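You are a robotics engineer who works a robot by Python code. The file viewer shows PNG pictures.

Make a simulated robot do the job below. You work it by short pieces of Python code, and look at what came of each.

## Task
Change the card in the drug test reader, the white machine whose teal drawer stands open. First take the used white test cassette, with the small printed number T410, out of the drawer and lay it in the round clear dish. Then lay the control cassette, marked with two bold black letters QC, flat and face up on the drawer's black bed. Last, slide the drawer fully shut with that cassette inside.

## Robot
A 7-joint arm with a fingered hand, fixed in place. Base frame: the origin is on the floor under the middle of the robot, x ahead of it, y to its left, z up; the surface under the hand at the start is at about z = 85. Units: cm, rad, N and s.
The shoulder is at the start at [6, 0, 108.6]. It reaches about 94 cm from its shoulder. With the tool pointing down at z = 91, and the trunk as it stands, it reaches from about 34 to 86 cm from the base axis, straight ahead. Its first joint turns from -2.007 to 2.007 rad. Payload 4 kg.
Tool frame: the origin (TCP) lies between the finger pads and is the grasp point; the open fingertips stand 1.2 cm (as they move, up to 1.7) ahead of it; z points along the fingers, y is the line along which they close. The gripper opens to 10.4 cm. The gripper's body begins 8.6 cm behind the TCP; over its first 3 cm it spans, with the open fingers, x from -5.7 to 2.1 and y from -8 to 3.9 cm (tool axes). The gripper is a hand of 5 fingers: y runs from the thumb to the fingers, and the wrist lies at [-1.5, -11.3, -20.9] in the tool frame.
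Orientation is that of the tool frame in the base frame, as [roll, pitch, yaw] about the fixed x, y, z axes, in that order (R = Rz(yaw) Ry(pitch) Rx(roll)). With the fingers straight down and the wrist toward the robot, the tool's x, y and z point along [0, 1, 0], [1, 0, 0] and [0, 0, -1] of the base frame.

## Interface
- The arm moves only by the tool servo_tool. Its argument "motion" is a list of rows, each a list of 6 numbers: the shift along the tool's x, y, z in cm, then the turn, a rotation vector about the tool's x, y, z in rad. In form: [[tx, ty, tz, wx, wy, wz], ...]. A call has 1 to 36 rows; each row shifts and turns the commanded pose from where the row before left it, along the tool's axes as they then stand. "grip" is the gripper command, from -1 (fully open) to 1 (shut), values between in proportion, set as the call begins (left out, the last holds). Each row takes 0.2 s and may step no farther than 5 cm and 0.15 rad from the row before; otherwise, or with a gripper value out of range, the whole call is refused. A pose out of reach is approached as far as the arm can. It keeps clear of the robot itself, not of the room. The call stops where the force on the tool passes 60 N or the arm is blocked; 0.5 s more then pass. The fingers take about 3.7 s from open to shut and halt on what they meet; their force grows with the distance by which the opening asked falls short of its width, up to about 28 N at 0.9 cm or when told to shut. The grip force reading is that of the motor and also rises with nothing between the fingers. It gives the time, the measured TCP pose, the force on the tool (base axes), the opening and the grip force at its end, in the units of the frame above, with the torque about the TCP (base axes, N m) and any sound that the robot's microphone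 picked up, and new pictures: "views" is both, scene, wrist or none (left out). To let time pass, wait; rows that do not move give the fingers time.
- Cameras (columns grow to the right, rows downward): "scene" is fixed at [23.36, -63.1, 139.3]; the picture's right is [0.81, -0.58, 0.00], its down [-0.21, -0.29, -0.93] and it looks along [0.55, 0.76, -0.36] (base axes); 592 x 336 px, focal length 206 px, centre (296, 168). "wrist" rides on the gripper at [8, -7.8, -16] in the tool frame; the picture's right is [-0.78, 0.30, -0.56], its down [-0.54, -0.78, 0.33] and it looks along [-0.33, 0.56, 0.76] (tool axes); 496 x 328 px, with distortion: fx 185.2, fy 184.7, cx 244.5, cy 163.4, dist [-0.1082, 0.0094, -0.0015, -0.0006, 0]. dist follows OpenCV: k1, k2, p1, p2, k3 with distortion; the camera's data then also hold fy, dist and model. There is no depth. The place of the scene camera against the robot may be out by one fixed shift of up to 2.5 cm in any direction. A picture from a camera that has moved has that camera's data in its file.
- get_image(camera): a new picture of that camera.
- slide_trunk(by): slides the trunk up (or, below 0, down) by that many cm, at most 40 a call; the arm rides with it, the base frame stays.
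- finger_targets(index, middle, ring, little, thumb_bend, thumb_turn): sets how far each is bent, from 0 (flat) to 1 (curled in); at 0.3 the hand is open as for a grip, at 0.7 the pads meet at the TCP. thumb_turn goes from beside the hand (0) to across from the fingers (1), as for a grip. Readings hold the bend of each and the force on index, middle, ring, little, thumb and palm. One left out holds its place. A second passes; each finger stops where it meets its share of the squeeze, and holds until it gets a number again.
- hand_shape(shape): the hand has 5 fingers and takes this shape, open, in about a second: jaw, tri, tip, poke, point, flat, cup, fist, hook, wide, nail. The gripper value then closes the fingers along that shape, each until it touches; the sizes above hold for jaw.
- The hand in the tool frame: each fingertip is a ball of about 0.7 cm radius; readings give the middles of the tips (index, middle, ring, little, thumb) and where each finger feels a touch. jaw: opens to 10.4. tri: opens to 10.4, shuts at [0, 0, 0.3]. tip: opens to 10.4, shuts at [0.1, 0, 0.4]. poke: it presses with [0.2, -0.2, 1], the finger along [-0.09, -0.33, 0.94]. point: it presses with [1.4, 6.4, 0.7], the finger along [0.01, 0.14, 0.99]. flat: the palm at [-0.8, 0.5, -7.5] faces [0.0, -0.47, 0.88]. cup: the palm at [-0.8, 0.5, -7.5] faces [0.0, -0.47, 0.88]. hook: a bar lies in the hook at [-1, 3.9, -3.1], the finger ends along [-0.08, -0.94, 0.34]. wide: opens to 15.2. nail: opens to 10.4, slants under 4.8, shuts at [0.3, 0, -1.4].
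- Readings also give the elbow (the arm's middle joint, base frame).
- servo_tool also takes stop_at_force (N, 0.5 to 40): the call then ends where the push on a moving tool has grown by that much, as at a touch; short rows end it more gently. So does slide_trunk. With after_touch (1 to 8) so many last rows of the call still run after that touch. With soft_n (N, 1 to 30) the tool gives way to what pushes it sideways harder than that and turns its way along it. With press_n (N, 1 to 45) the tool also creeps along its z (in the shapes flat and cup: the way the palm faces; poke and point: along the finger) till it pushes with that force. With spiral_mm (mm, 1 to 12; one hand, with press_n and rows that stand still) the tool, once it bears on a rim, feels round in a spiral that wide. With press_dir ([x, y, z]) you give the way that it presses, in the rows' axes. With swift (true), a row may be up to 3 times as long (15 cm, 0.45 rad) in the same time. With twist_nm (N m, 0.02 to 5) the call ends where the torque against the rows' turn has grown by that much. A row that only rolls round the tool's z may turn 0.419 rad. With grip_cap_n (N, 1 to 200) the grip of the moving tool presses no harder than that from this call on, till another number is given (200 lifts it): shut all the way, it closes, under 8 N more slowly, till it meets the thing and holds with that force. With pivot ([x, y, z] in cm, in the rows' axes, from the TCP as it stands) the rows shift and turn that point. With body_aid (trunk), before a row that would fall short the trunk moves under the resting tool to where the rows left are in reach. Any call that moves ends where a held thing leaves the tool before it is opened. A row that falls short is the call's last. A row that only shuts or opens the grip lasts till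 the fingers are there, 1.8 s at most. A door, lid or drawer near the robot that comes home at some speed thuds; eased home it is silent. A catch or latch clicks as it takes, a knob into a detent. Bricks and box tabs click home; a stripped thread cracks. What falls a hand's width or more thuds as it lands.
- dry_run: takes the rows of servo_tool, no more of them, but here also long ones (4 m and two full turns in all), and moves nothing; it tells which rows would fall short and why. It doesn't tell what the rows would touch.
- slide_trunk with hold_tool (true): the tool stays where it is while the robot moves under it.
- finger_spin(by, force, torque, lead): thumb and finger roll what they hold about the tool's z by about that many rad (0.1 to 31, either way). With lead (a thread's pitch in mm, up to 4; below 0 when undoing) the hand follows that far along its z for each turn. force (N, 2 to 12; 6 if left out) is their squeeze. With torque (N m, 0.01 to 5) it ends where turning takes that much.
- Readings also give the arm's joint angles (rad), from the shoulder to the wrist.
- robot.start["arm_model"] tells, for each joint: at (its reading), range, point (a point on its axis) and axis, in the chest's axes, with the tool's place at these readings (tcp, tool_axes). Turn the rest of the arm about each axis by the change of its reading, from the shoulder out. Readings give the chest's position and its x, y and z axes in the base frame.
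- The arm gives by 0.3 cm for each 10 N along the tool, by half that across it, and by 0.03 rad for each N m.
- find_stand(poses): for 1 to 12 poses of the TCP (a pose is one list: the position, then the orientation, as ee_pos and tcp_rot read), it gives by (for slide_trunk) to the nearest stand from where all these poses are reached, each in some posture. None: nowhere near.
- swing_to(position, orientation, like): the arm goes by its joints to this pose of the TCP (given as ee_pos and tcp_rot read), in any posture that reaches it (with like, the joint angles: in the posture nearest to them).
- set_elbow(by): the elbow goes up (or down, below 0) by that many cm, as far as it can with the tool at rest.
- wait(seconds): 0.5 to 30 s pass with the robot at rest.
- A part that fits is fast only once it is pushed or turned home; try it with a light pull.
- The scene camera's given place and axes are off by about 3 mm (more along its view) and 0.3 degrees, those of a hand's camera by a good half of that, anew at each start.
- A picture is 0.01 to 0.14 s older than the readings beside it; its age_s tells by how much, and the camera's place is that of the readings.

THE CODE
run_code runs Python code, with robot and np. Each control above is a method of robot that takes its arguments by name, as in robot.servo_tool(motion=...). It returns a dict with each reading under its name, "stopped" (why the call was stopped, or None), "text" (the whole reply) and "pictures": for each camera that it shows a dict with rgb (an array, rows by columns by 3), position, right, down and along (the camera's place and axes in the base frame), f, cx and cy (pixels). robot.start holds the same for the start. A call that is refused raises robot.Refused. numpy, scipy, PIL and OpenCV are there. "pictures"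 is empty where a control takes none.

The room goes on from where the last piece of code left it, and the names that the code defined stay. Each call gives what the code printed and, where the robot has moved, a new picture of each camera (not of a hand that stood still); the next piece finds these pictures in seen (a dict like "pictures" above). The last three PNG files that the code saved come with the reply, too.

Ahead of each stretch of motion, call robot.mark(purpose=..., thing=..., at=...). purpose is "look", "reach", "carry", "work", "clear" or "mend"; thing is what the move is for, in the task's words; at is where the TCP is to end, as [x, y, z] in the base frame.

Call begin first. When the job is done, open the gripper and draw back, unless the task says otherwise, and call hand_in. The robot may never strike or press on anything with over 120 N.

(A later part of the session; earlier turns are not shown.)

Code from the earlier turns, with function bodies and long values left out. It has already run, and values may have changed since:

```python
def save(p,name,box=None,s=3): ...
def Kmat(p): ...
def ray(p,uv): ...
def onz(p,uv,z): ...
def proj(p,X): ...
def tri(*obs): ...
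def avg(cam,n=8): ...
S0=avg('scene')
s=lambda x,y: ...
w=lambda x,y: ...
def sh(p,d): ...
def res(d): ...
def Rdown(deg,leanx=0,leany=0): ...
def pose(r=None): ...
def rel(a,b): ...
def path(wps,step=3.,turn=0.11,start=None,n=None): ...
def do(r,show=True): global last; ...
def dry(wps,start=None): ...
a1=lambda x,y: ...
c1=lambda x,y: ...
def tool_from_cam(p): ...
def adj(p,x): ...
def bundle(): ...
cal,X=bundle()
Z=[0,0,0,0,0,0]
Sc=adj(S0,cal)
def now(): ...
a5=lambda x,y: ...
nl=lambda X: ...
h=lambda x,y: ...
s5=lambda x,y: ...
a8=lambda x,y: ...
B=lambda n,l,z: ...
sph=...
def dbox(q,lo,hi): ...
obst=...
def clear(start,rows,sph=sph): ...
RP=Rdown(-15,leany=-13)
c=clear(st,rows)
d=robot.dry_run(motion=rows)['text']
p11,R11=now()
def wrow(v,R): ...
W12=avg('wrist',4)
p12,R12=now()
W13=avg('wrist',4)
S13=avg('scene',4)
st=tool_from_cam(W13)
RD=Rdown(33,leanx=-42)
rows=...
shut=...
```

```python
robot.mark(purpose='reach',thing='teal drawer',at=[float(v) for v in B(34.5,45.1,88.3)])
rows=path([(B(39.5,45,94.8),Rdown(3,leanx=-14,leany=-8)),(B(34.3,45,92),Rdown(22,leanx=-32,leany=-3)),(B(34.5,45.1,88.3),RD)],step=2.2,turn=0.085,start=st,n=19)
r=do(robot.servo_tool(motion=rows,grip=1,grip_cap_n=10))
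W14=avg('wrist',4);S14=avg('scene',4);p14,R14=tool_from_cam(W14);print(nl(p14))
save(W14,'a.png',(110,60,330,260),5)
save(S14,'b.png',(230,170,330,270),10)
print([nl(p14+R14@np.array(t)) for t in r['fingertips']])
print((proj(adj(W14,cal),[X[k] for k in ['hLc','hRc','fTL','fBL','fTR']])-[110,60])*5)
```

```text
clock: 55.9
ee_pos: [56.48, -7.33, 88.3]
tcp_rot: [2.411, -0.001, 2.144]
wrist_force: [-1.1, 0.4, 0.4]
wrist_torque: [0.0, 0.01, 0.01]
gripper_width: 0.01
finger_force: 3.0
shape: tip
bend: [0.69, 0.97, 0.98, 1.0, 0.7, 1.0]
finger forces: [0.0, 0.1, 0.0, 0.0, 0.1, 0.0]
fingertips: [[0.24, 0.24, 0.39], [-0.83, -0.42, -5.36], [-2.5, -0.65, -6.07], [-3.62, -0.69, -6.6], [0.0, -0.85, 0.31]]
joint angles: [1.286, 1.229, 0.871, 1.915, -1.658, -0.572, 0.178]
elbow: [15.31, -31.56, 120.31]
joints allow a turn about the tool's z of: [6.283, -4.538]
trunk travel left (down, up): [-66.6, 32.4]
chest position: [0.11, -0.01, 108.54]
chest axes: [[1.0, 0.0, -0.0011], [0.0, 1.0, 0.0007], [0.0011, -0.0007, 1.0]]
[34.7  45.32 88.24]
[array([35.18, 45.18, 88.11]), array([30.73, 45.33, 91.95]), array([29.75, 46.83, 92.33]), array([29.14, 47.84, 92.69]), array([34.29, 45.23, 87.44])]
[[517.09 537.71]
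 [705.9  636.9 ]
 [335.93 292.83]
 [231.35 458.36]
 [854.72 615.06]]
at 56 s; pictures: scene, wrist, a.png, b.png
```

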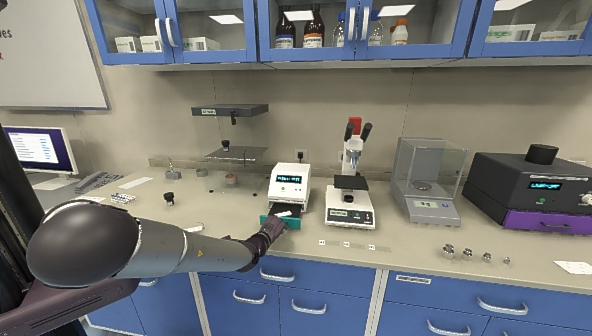

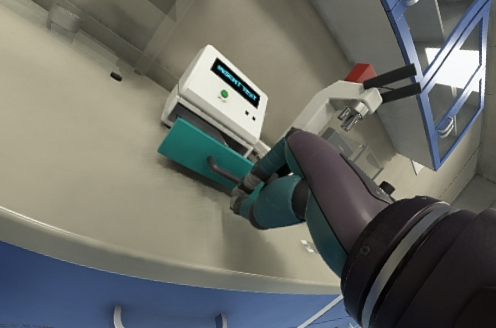

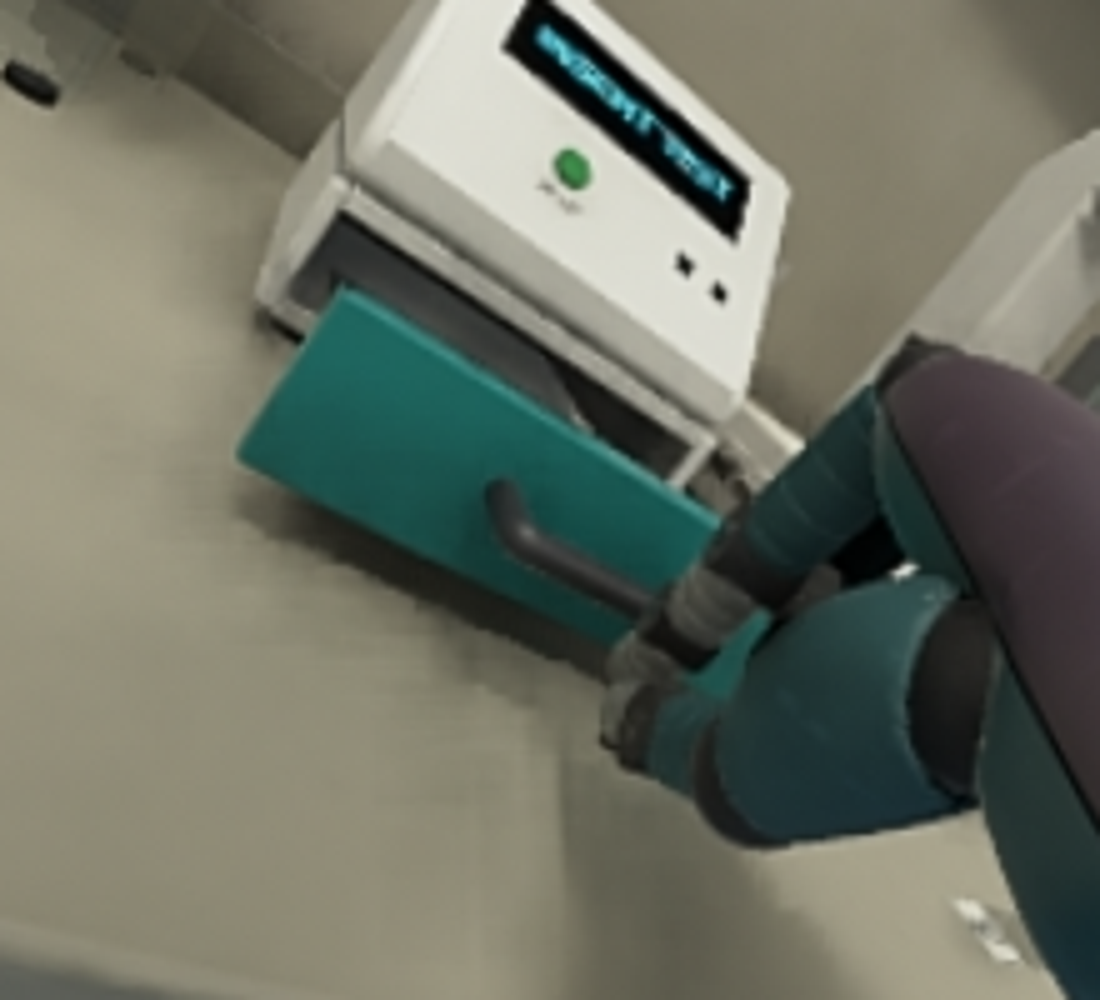

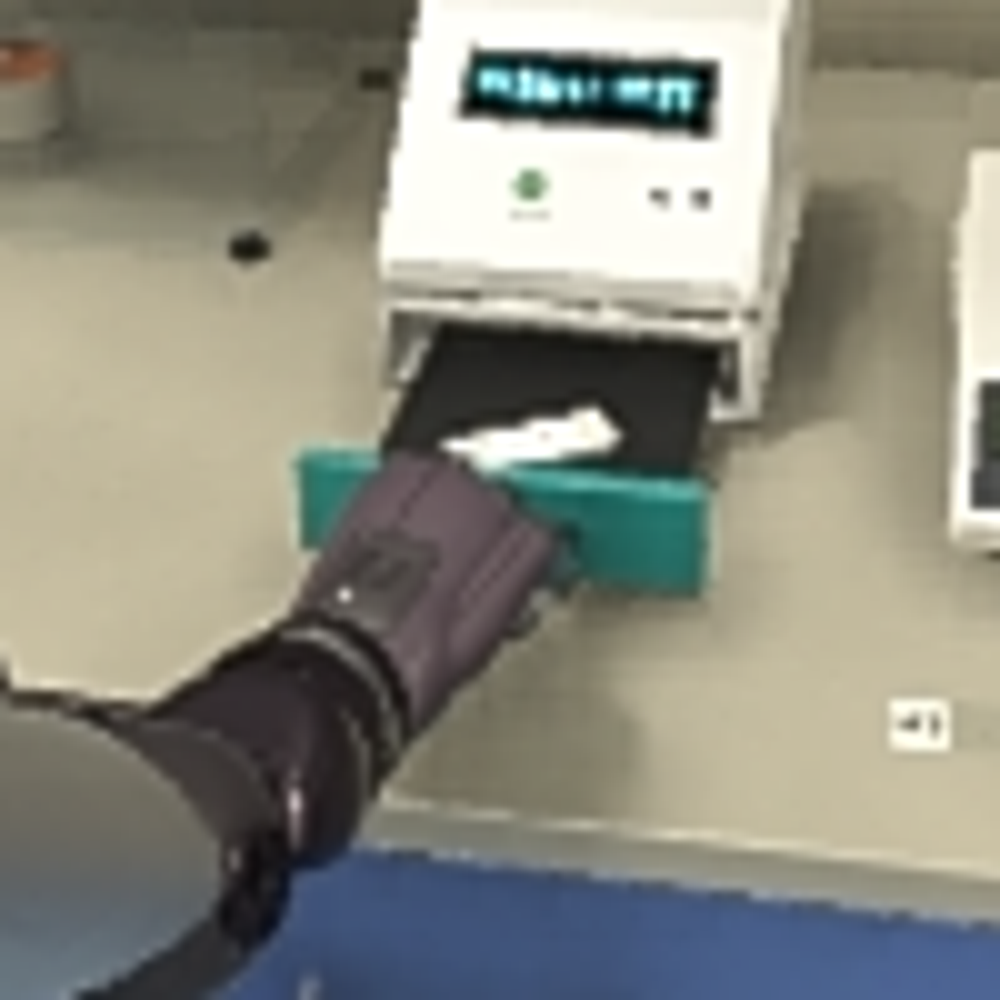

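```python
robot.mark(purpose='work',thing='teal drawer',at=[float(v) for v in B(49,45.2,88.5)])
rows=[wrow(B(.48,-.05,.12),R14)]*2+[wrow(B(.48,0,0),R14)]*25+[wrow(B(.2,0,0),R14)]*9
r=do(robot.servo_tool(motion=rows,stop_at_force=10))
W15=avg('wrist',4);S15=avg('scene',4);p15,R15=tool_from_cam(W15);print(nl(p15))
save(W15,'a.png',(120,30,340,230),5)
save(S15,'b.png',(230,150,330,250),10)
```

```text
clock: 63.7
ee_pos: [66.22, 2.34, 88.66]
tcp_rot: [2.411, 0.001, 2.143]
wrist_force: [-2.5, -5.4, 0.9]
wrist_torque: [-0.02, 0.0, 0.09]
gripper_width: 0.01
finger_force: 2.4
shape: tip
bend: [0.72, 0.97, 0.98, 1.0, 0.64, 1.0]
finger forces: [8.5, 0.0, 0.0, 0.1, 0.0, 0.1]
fingertips: [[0.36, -0.32, 0.25], [-0.83, -0.42, -5.36], [-2.5, -0.65, -6.07], [-3.62, -0.69, -6.6], [-0.05, -1.3, 0.21]]
touch: [[0.6, -0.05, 0.38], -, -, -, -]
joint angles: [0.972, 1.337, 0.983, 1.738, -1.234, -0.419, -0.14]
elbow: [25.24, -27.7, 116.96]
joints allow a turn about the tool's z of: [6.283, 0.0]
trunk travel left (down, up): [-66.6, 32.4]
chest position: [0.13, -0.08, 108.7]
chest axes: [[1.0, 0.0002, -0.0011], [-0.0002, 1.0, 0.001], [0.0011, -0.001, 1.0]]
heard: thud
stopped in row 36: the force on the tool changed by as much as was asked; the commanded pose now lies on the row's line, as far along as the tool got
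[48.71 45.33 88.65]
at 64 s; pictures: scene, wrist, a.png, b.png
```

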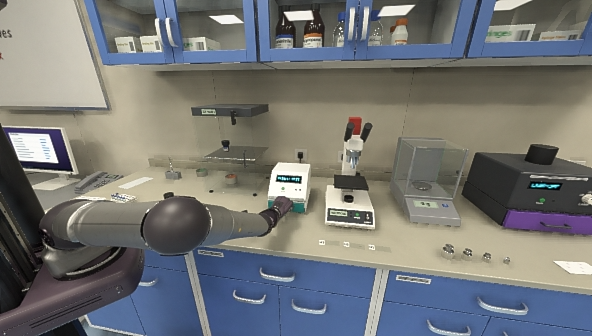

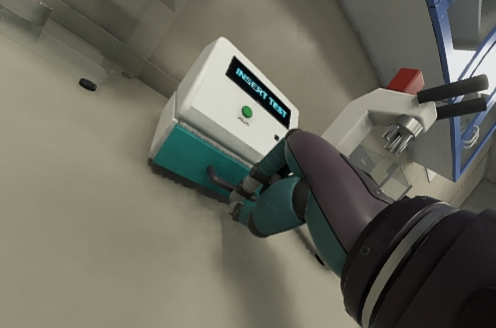

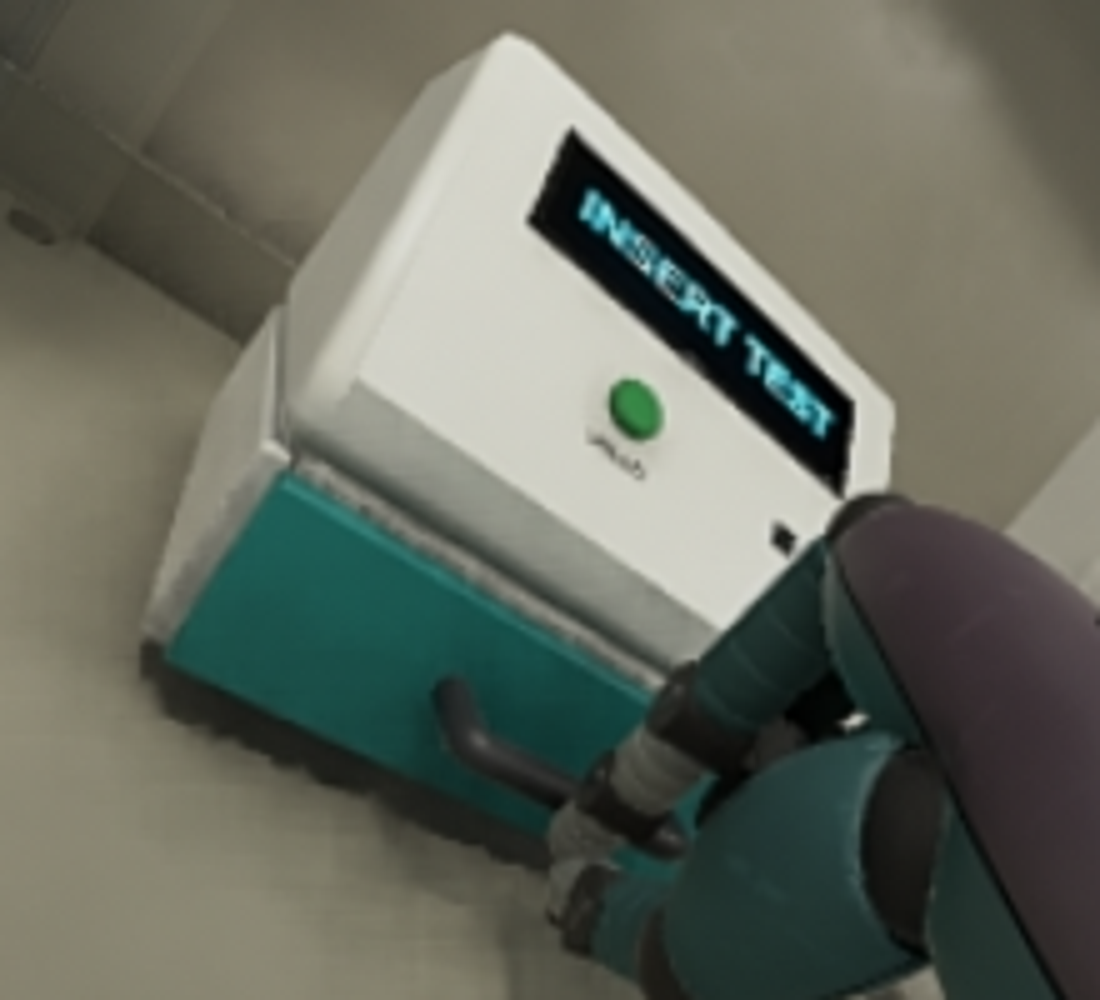

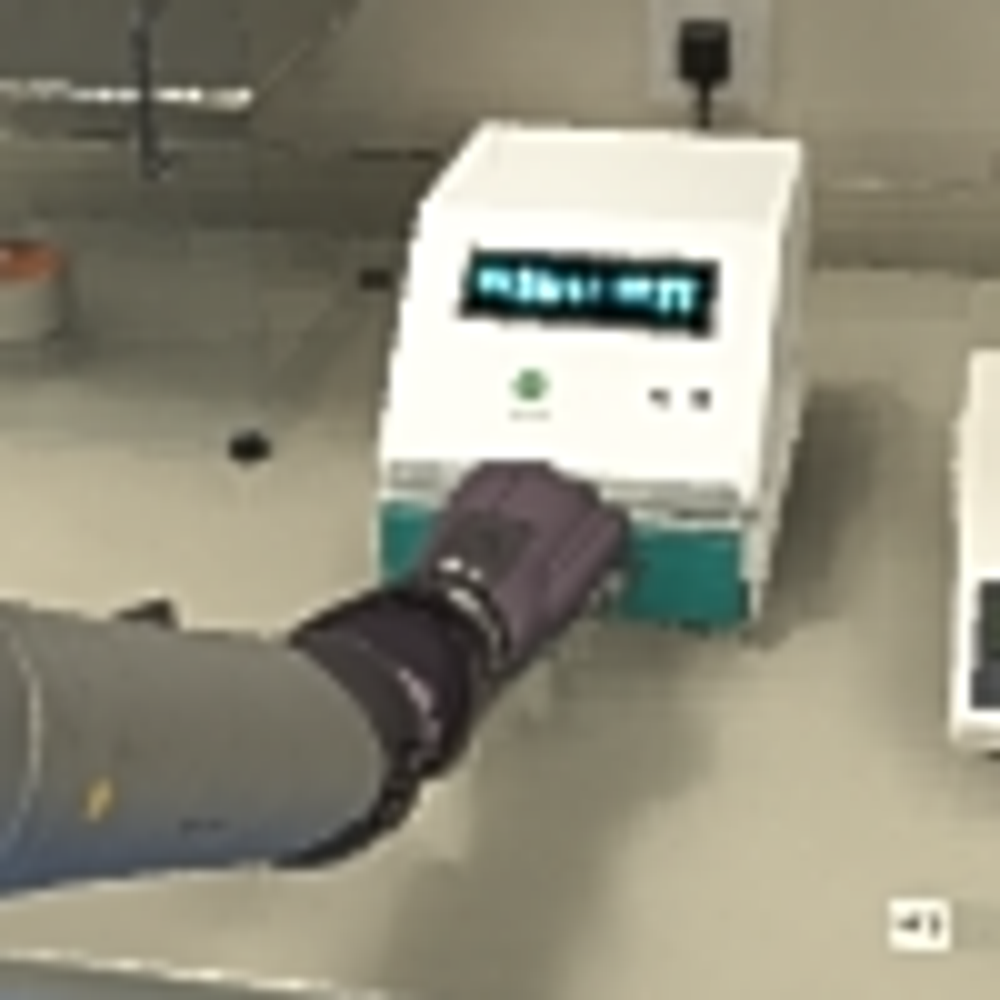

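```python
W15c=adj(W15,cal);W14c=adj(W14,cal)
def onl(p,uv,l):
    o,d=ray(p,uv);o=nl(o);d=nl(d);return o+d*(l-o[1])/d[1]
e=lambda x,y:(120+x/5,30+y/5);e4=lambda x,y:(110+x/5,60+y/5)
print('before',onl(W14c,e4(339,291),36.62),onl(W14c,e4(236,457),36.62),'housing',onl(W14c,e4(255,297),36.17))
print('now',onl(W15c,e(282,484),36.62),onl(W15c,e(165,658),36.62),'housing',onl(W15c,e(145,632),36.17),onl(W15c,e(268,445),36.17))
save(W15,'a.png',(140,105,210,175),15)
```

```text
before [39.93 36.62 90.62] [39.35 36.62 86.55] housing [52.09 36.17 86.29]
now [51.53 36.62 90.81] [51.95 36.62 86.4 ] housing [53.03 36.17 86.18] [52.57 36.17 91.05]
at 64 s; pictures: a.png
```

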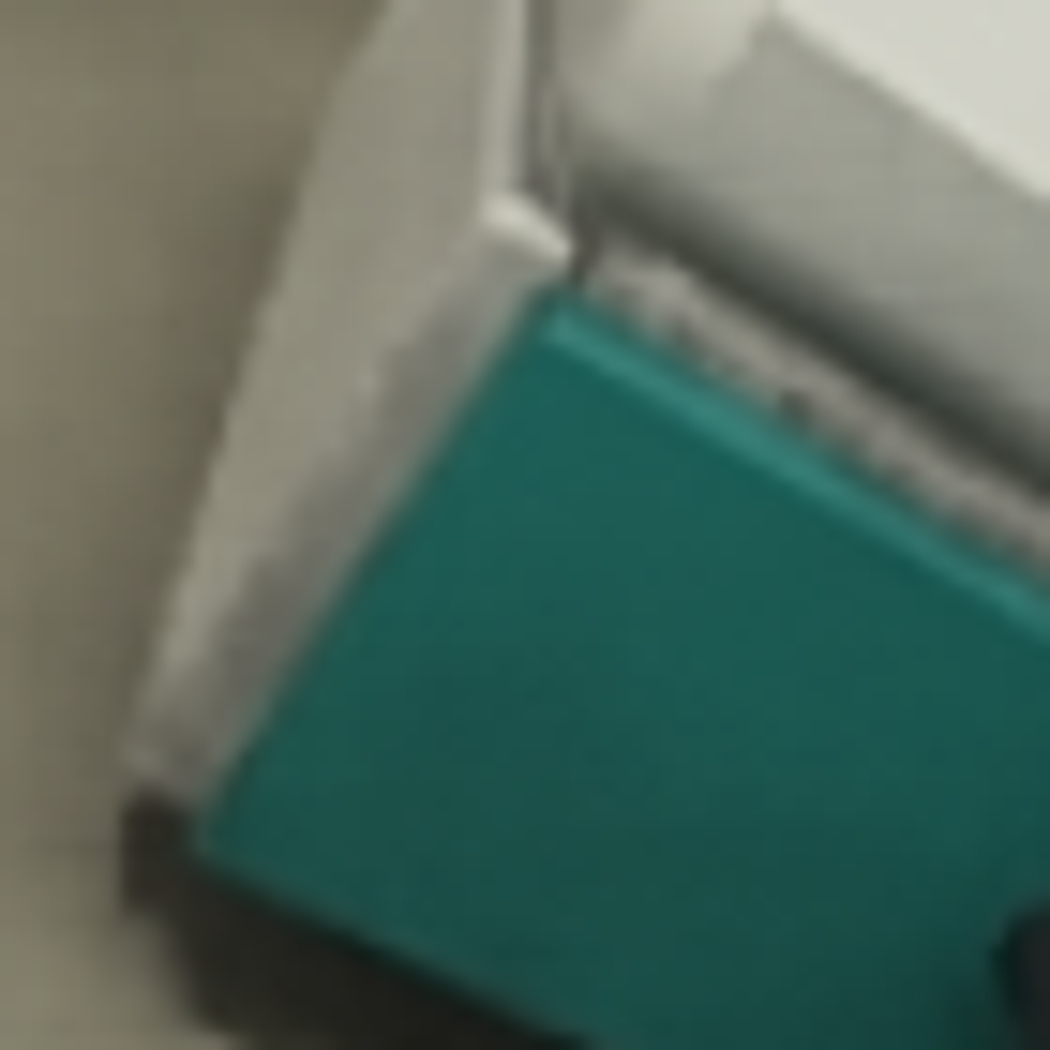

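```python
robot.mark(purpose='clear',thing='teal drawer',at=[float(v) for v in B(40,45,102)])
st=now()
rows=path([(B(45,45.3,90),RD),(B(40,45,102),Rdown(25,leanx=-5))],step=2.2,turn=0.07,start=st,n=15)
d=robot.dry_run(motion=rows)['text'];print(d,clear(st,rows,shut))
if d.startswith('every row'):
    r=do(robot.servo_tool(motion=rows+[Z]*3,grip=-1))
    W16=avg('wrist',6);S16=avg('scene',6)
    save(W16,'a.png',(60,10,300,210),5)
    save(S16,'b.png',(150,130,420,280),5)
    save(np.clip(np.abs(S16['rgb']-S0['rgb'])*3,0,255),'c.png',None,2)
```

```text
every row is in reach
fingertips at the last pose, as now bent (base frame): [[59.5, -3.0, 101.7], [59.5, -4.4, 107.1], [59.9, -6.0, 107.8], [60.3, -7.2, 108.4], [58.8, -3.9, 101.6]] {'reader': (3.36, 'iDIP', 0), 'plate': (-1.48, 'tMCP', 1), 'cab': (22.75, 'iPIP', 0), 'cabh': (24.71, 'iMCP', 0), 'dh': (0.2, 'tMCP', 1), 'counter': (2.1, 'ttip', 0)}
clock: 67.6
ee_pos: [59.93, -3.43, 101.8]
tcp_rot: [3.051, 0.0, 2.007]
wrist_force: [-1.0, 0.6, -0.9]
mean force: [0.07, -0.09, 0.03]
wrist_torque: [0.03, -0.02, -0.03]
gripper_width: 9.65
finger_force: 0.1
shape: tip
bend: [0.31, 0.93, 0.95, 0.96, 0.3, 0.97]
finger forces: [0.1, 0.0, 0.1, 0.0, 0.1, 0.1]
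fingertips: [[0.13, 5.85, 0.17], [-0.73, -0.37, -4.72], [-2.53, -0.76, -5.48], [-3.61, -0.77, -6.12], [-0.05, -6.0, 0.1]]
joint angles: [1.143, 0.993, 1.466, 1.719, -1.072, 0.667, 0.094]
elbow: [17.98, -26.86, 127.72]
joints allow a turn about the tool's z of: [3.316, -2.269]
trunk travel left (down, up): [-66.6, 32.4]
chest position: [0.11, 0.1, 108.68]
chest axes: [[1.0, 0.0, -0.0014], [0.0, 1.0, 0.0003], [0.0014, -0.0003, 1.0]]
at 70 s; pictures: scene, wrist, a.png, b.png, c.png
```

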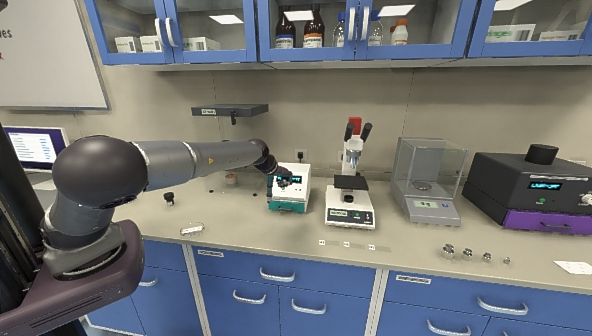

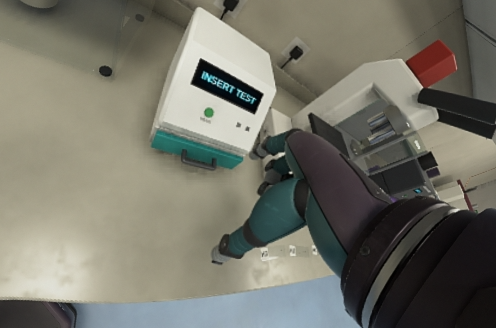

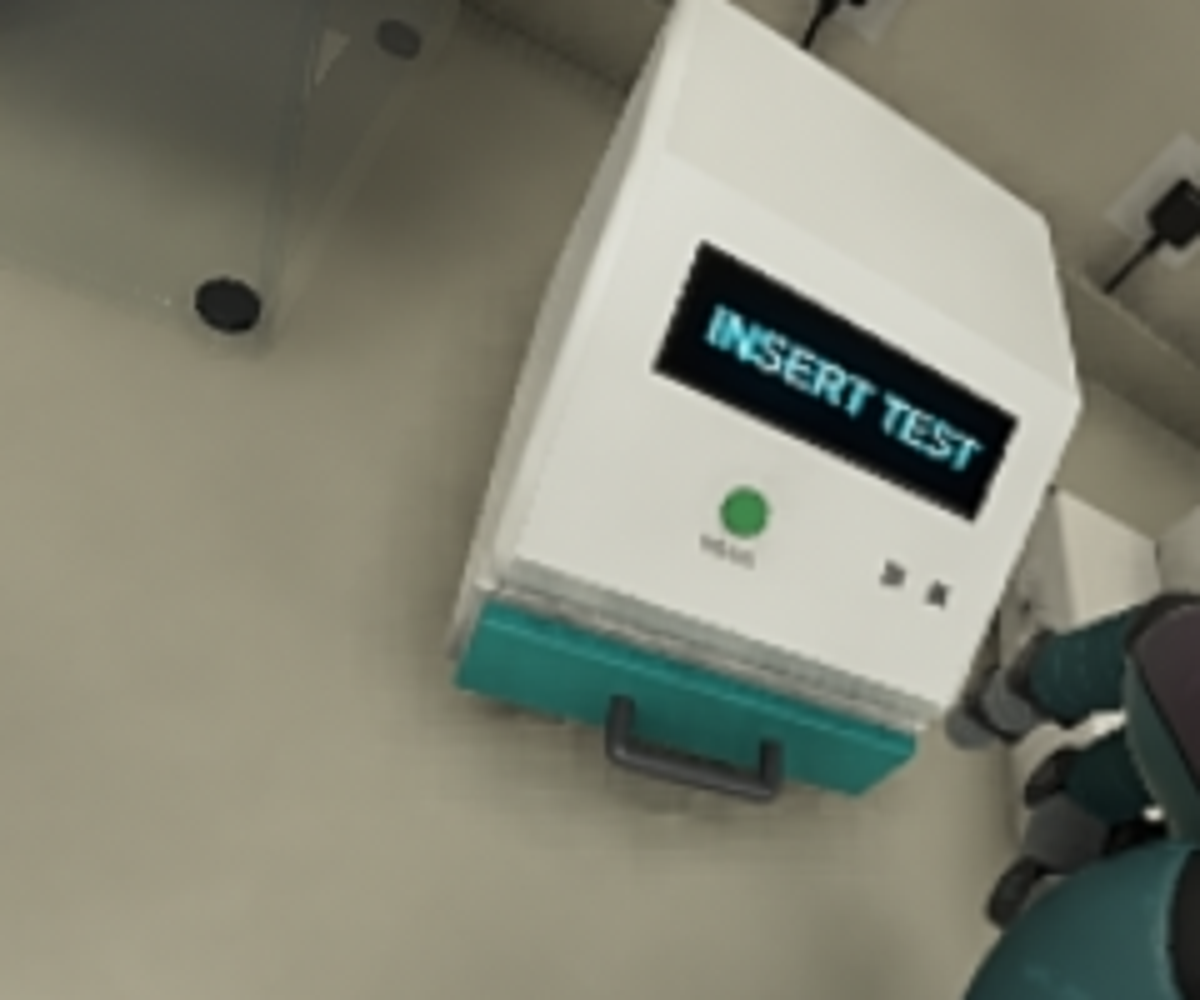

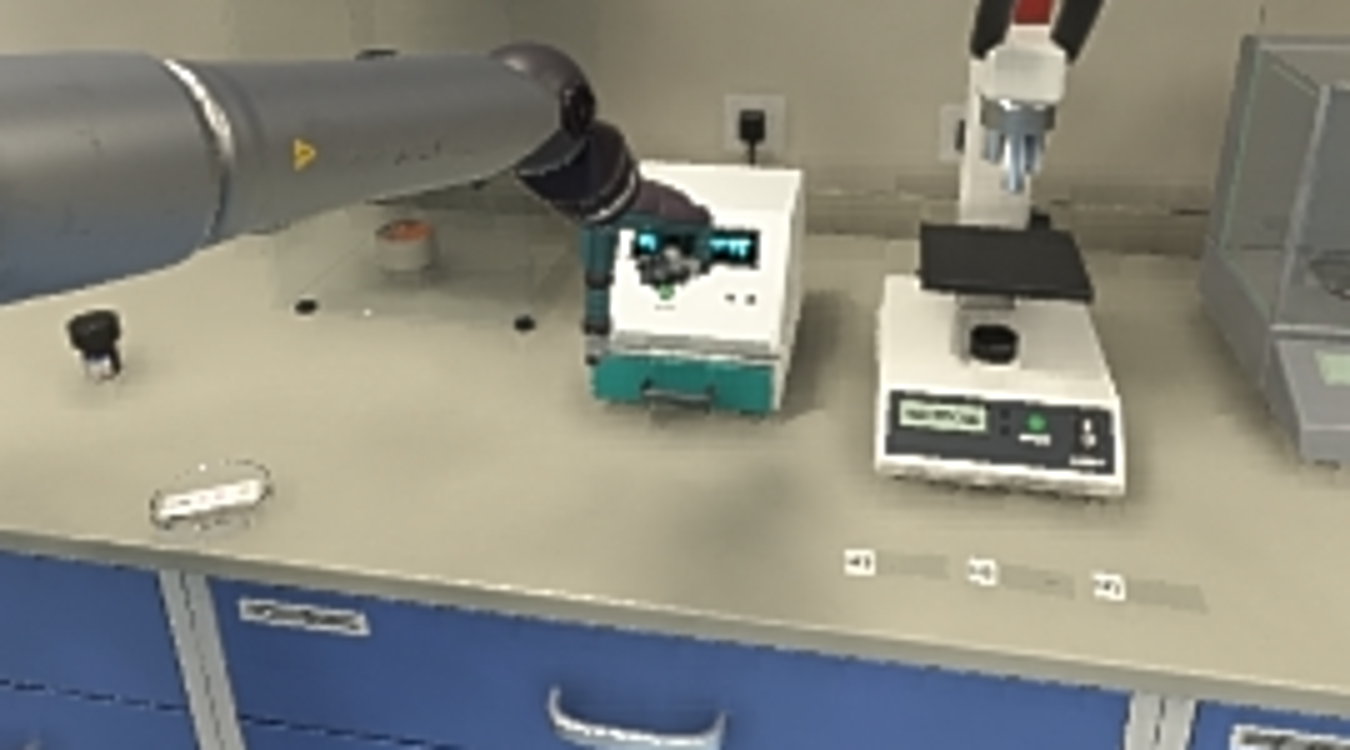

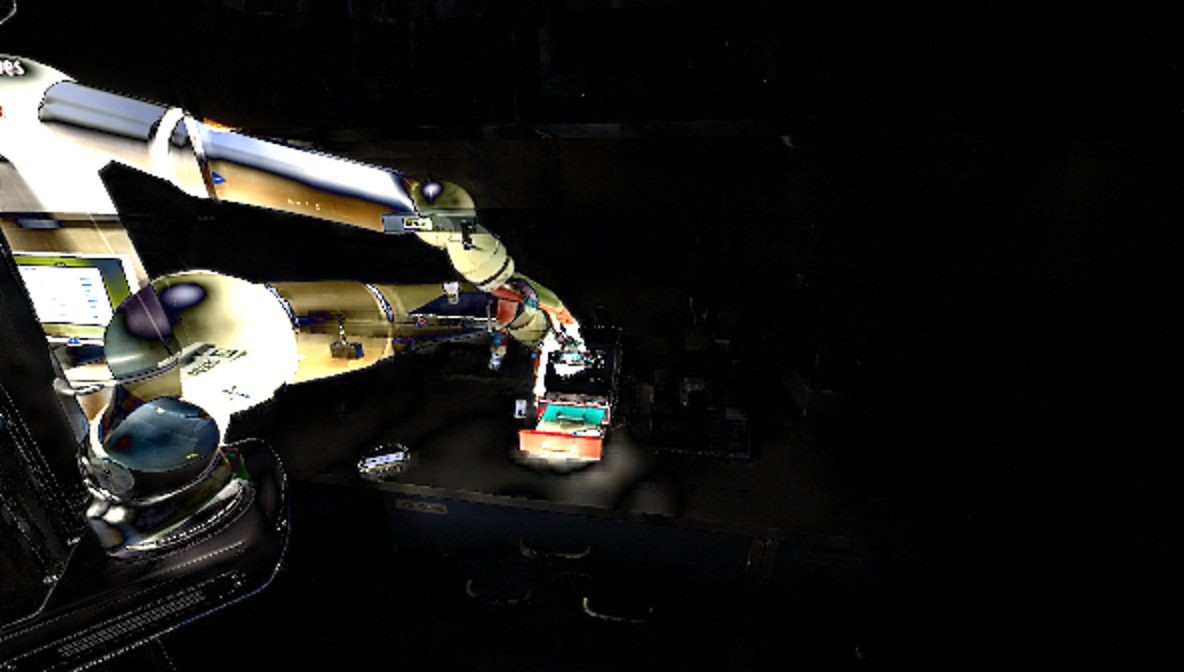

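```python
W16c=adj(W16,cal);e=lambda x,y:(60+x/5,10+y/5)
for nme,q,z in [('plate front L',(481,621),90.56),('plate back L',(487,600),90.56),('plate front R',(915,755),90.56),('plate back R',(914,735),90.56),('plate bottom L',(454,684),86.18),('housing bottom L',(447,650),85.9),('housing top L',(477,584),90.8),('handle L',(617,757),88.54),('green',(745,512),96.13)]:
    print(nme,nl(onz(W16c,e(*q),z)))
print('dish shift',onz(Sc,(150+203/5,130+467/5),86.44)-onz(Sc,(150+192/5,130+472/5),86.44))
save(W16,'a.png',(140,110,260,180),11)
```

```text
plate front L [51.99 36.73 90.56]
plate back L [52.84 36.76 90.56]
plate front R [52.03 53.56 90.56]
plate back R [52.96 53.55 90.56]
plate bottom L [52.04 36.78 86.18]
housing bottom L [53.48 36.29 85.9 ]
housing top L [53.15 36.33 90.8 ]
handle L [49.6  42.24 88.54]
green [55.34 43.05 96.13]
dish shift [0.87 0.21 0.  ]
at 70 s; pictures: a.png
```

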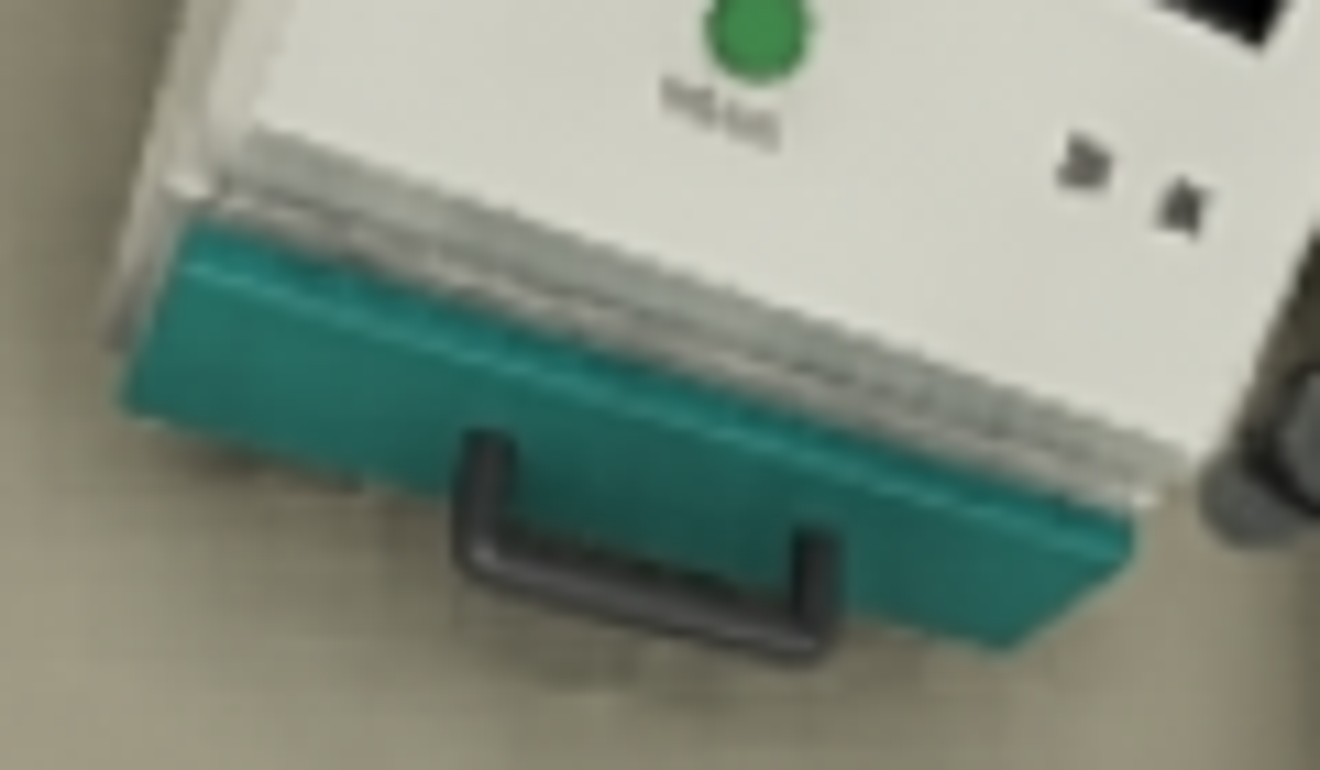

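Request:
hand_in()

```text
Handed in.
```

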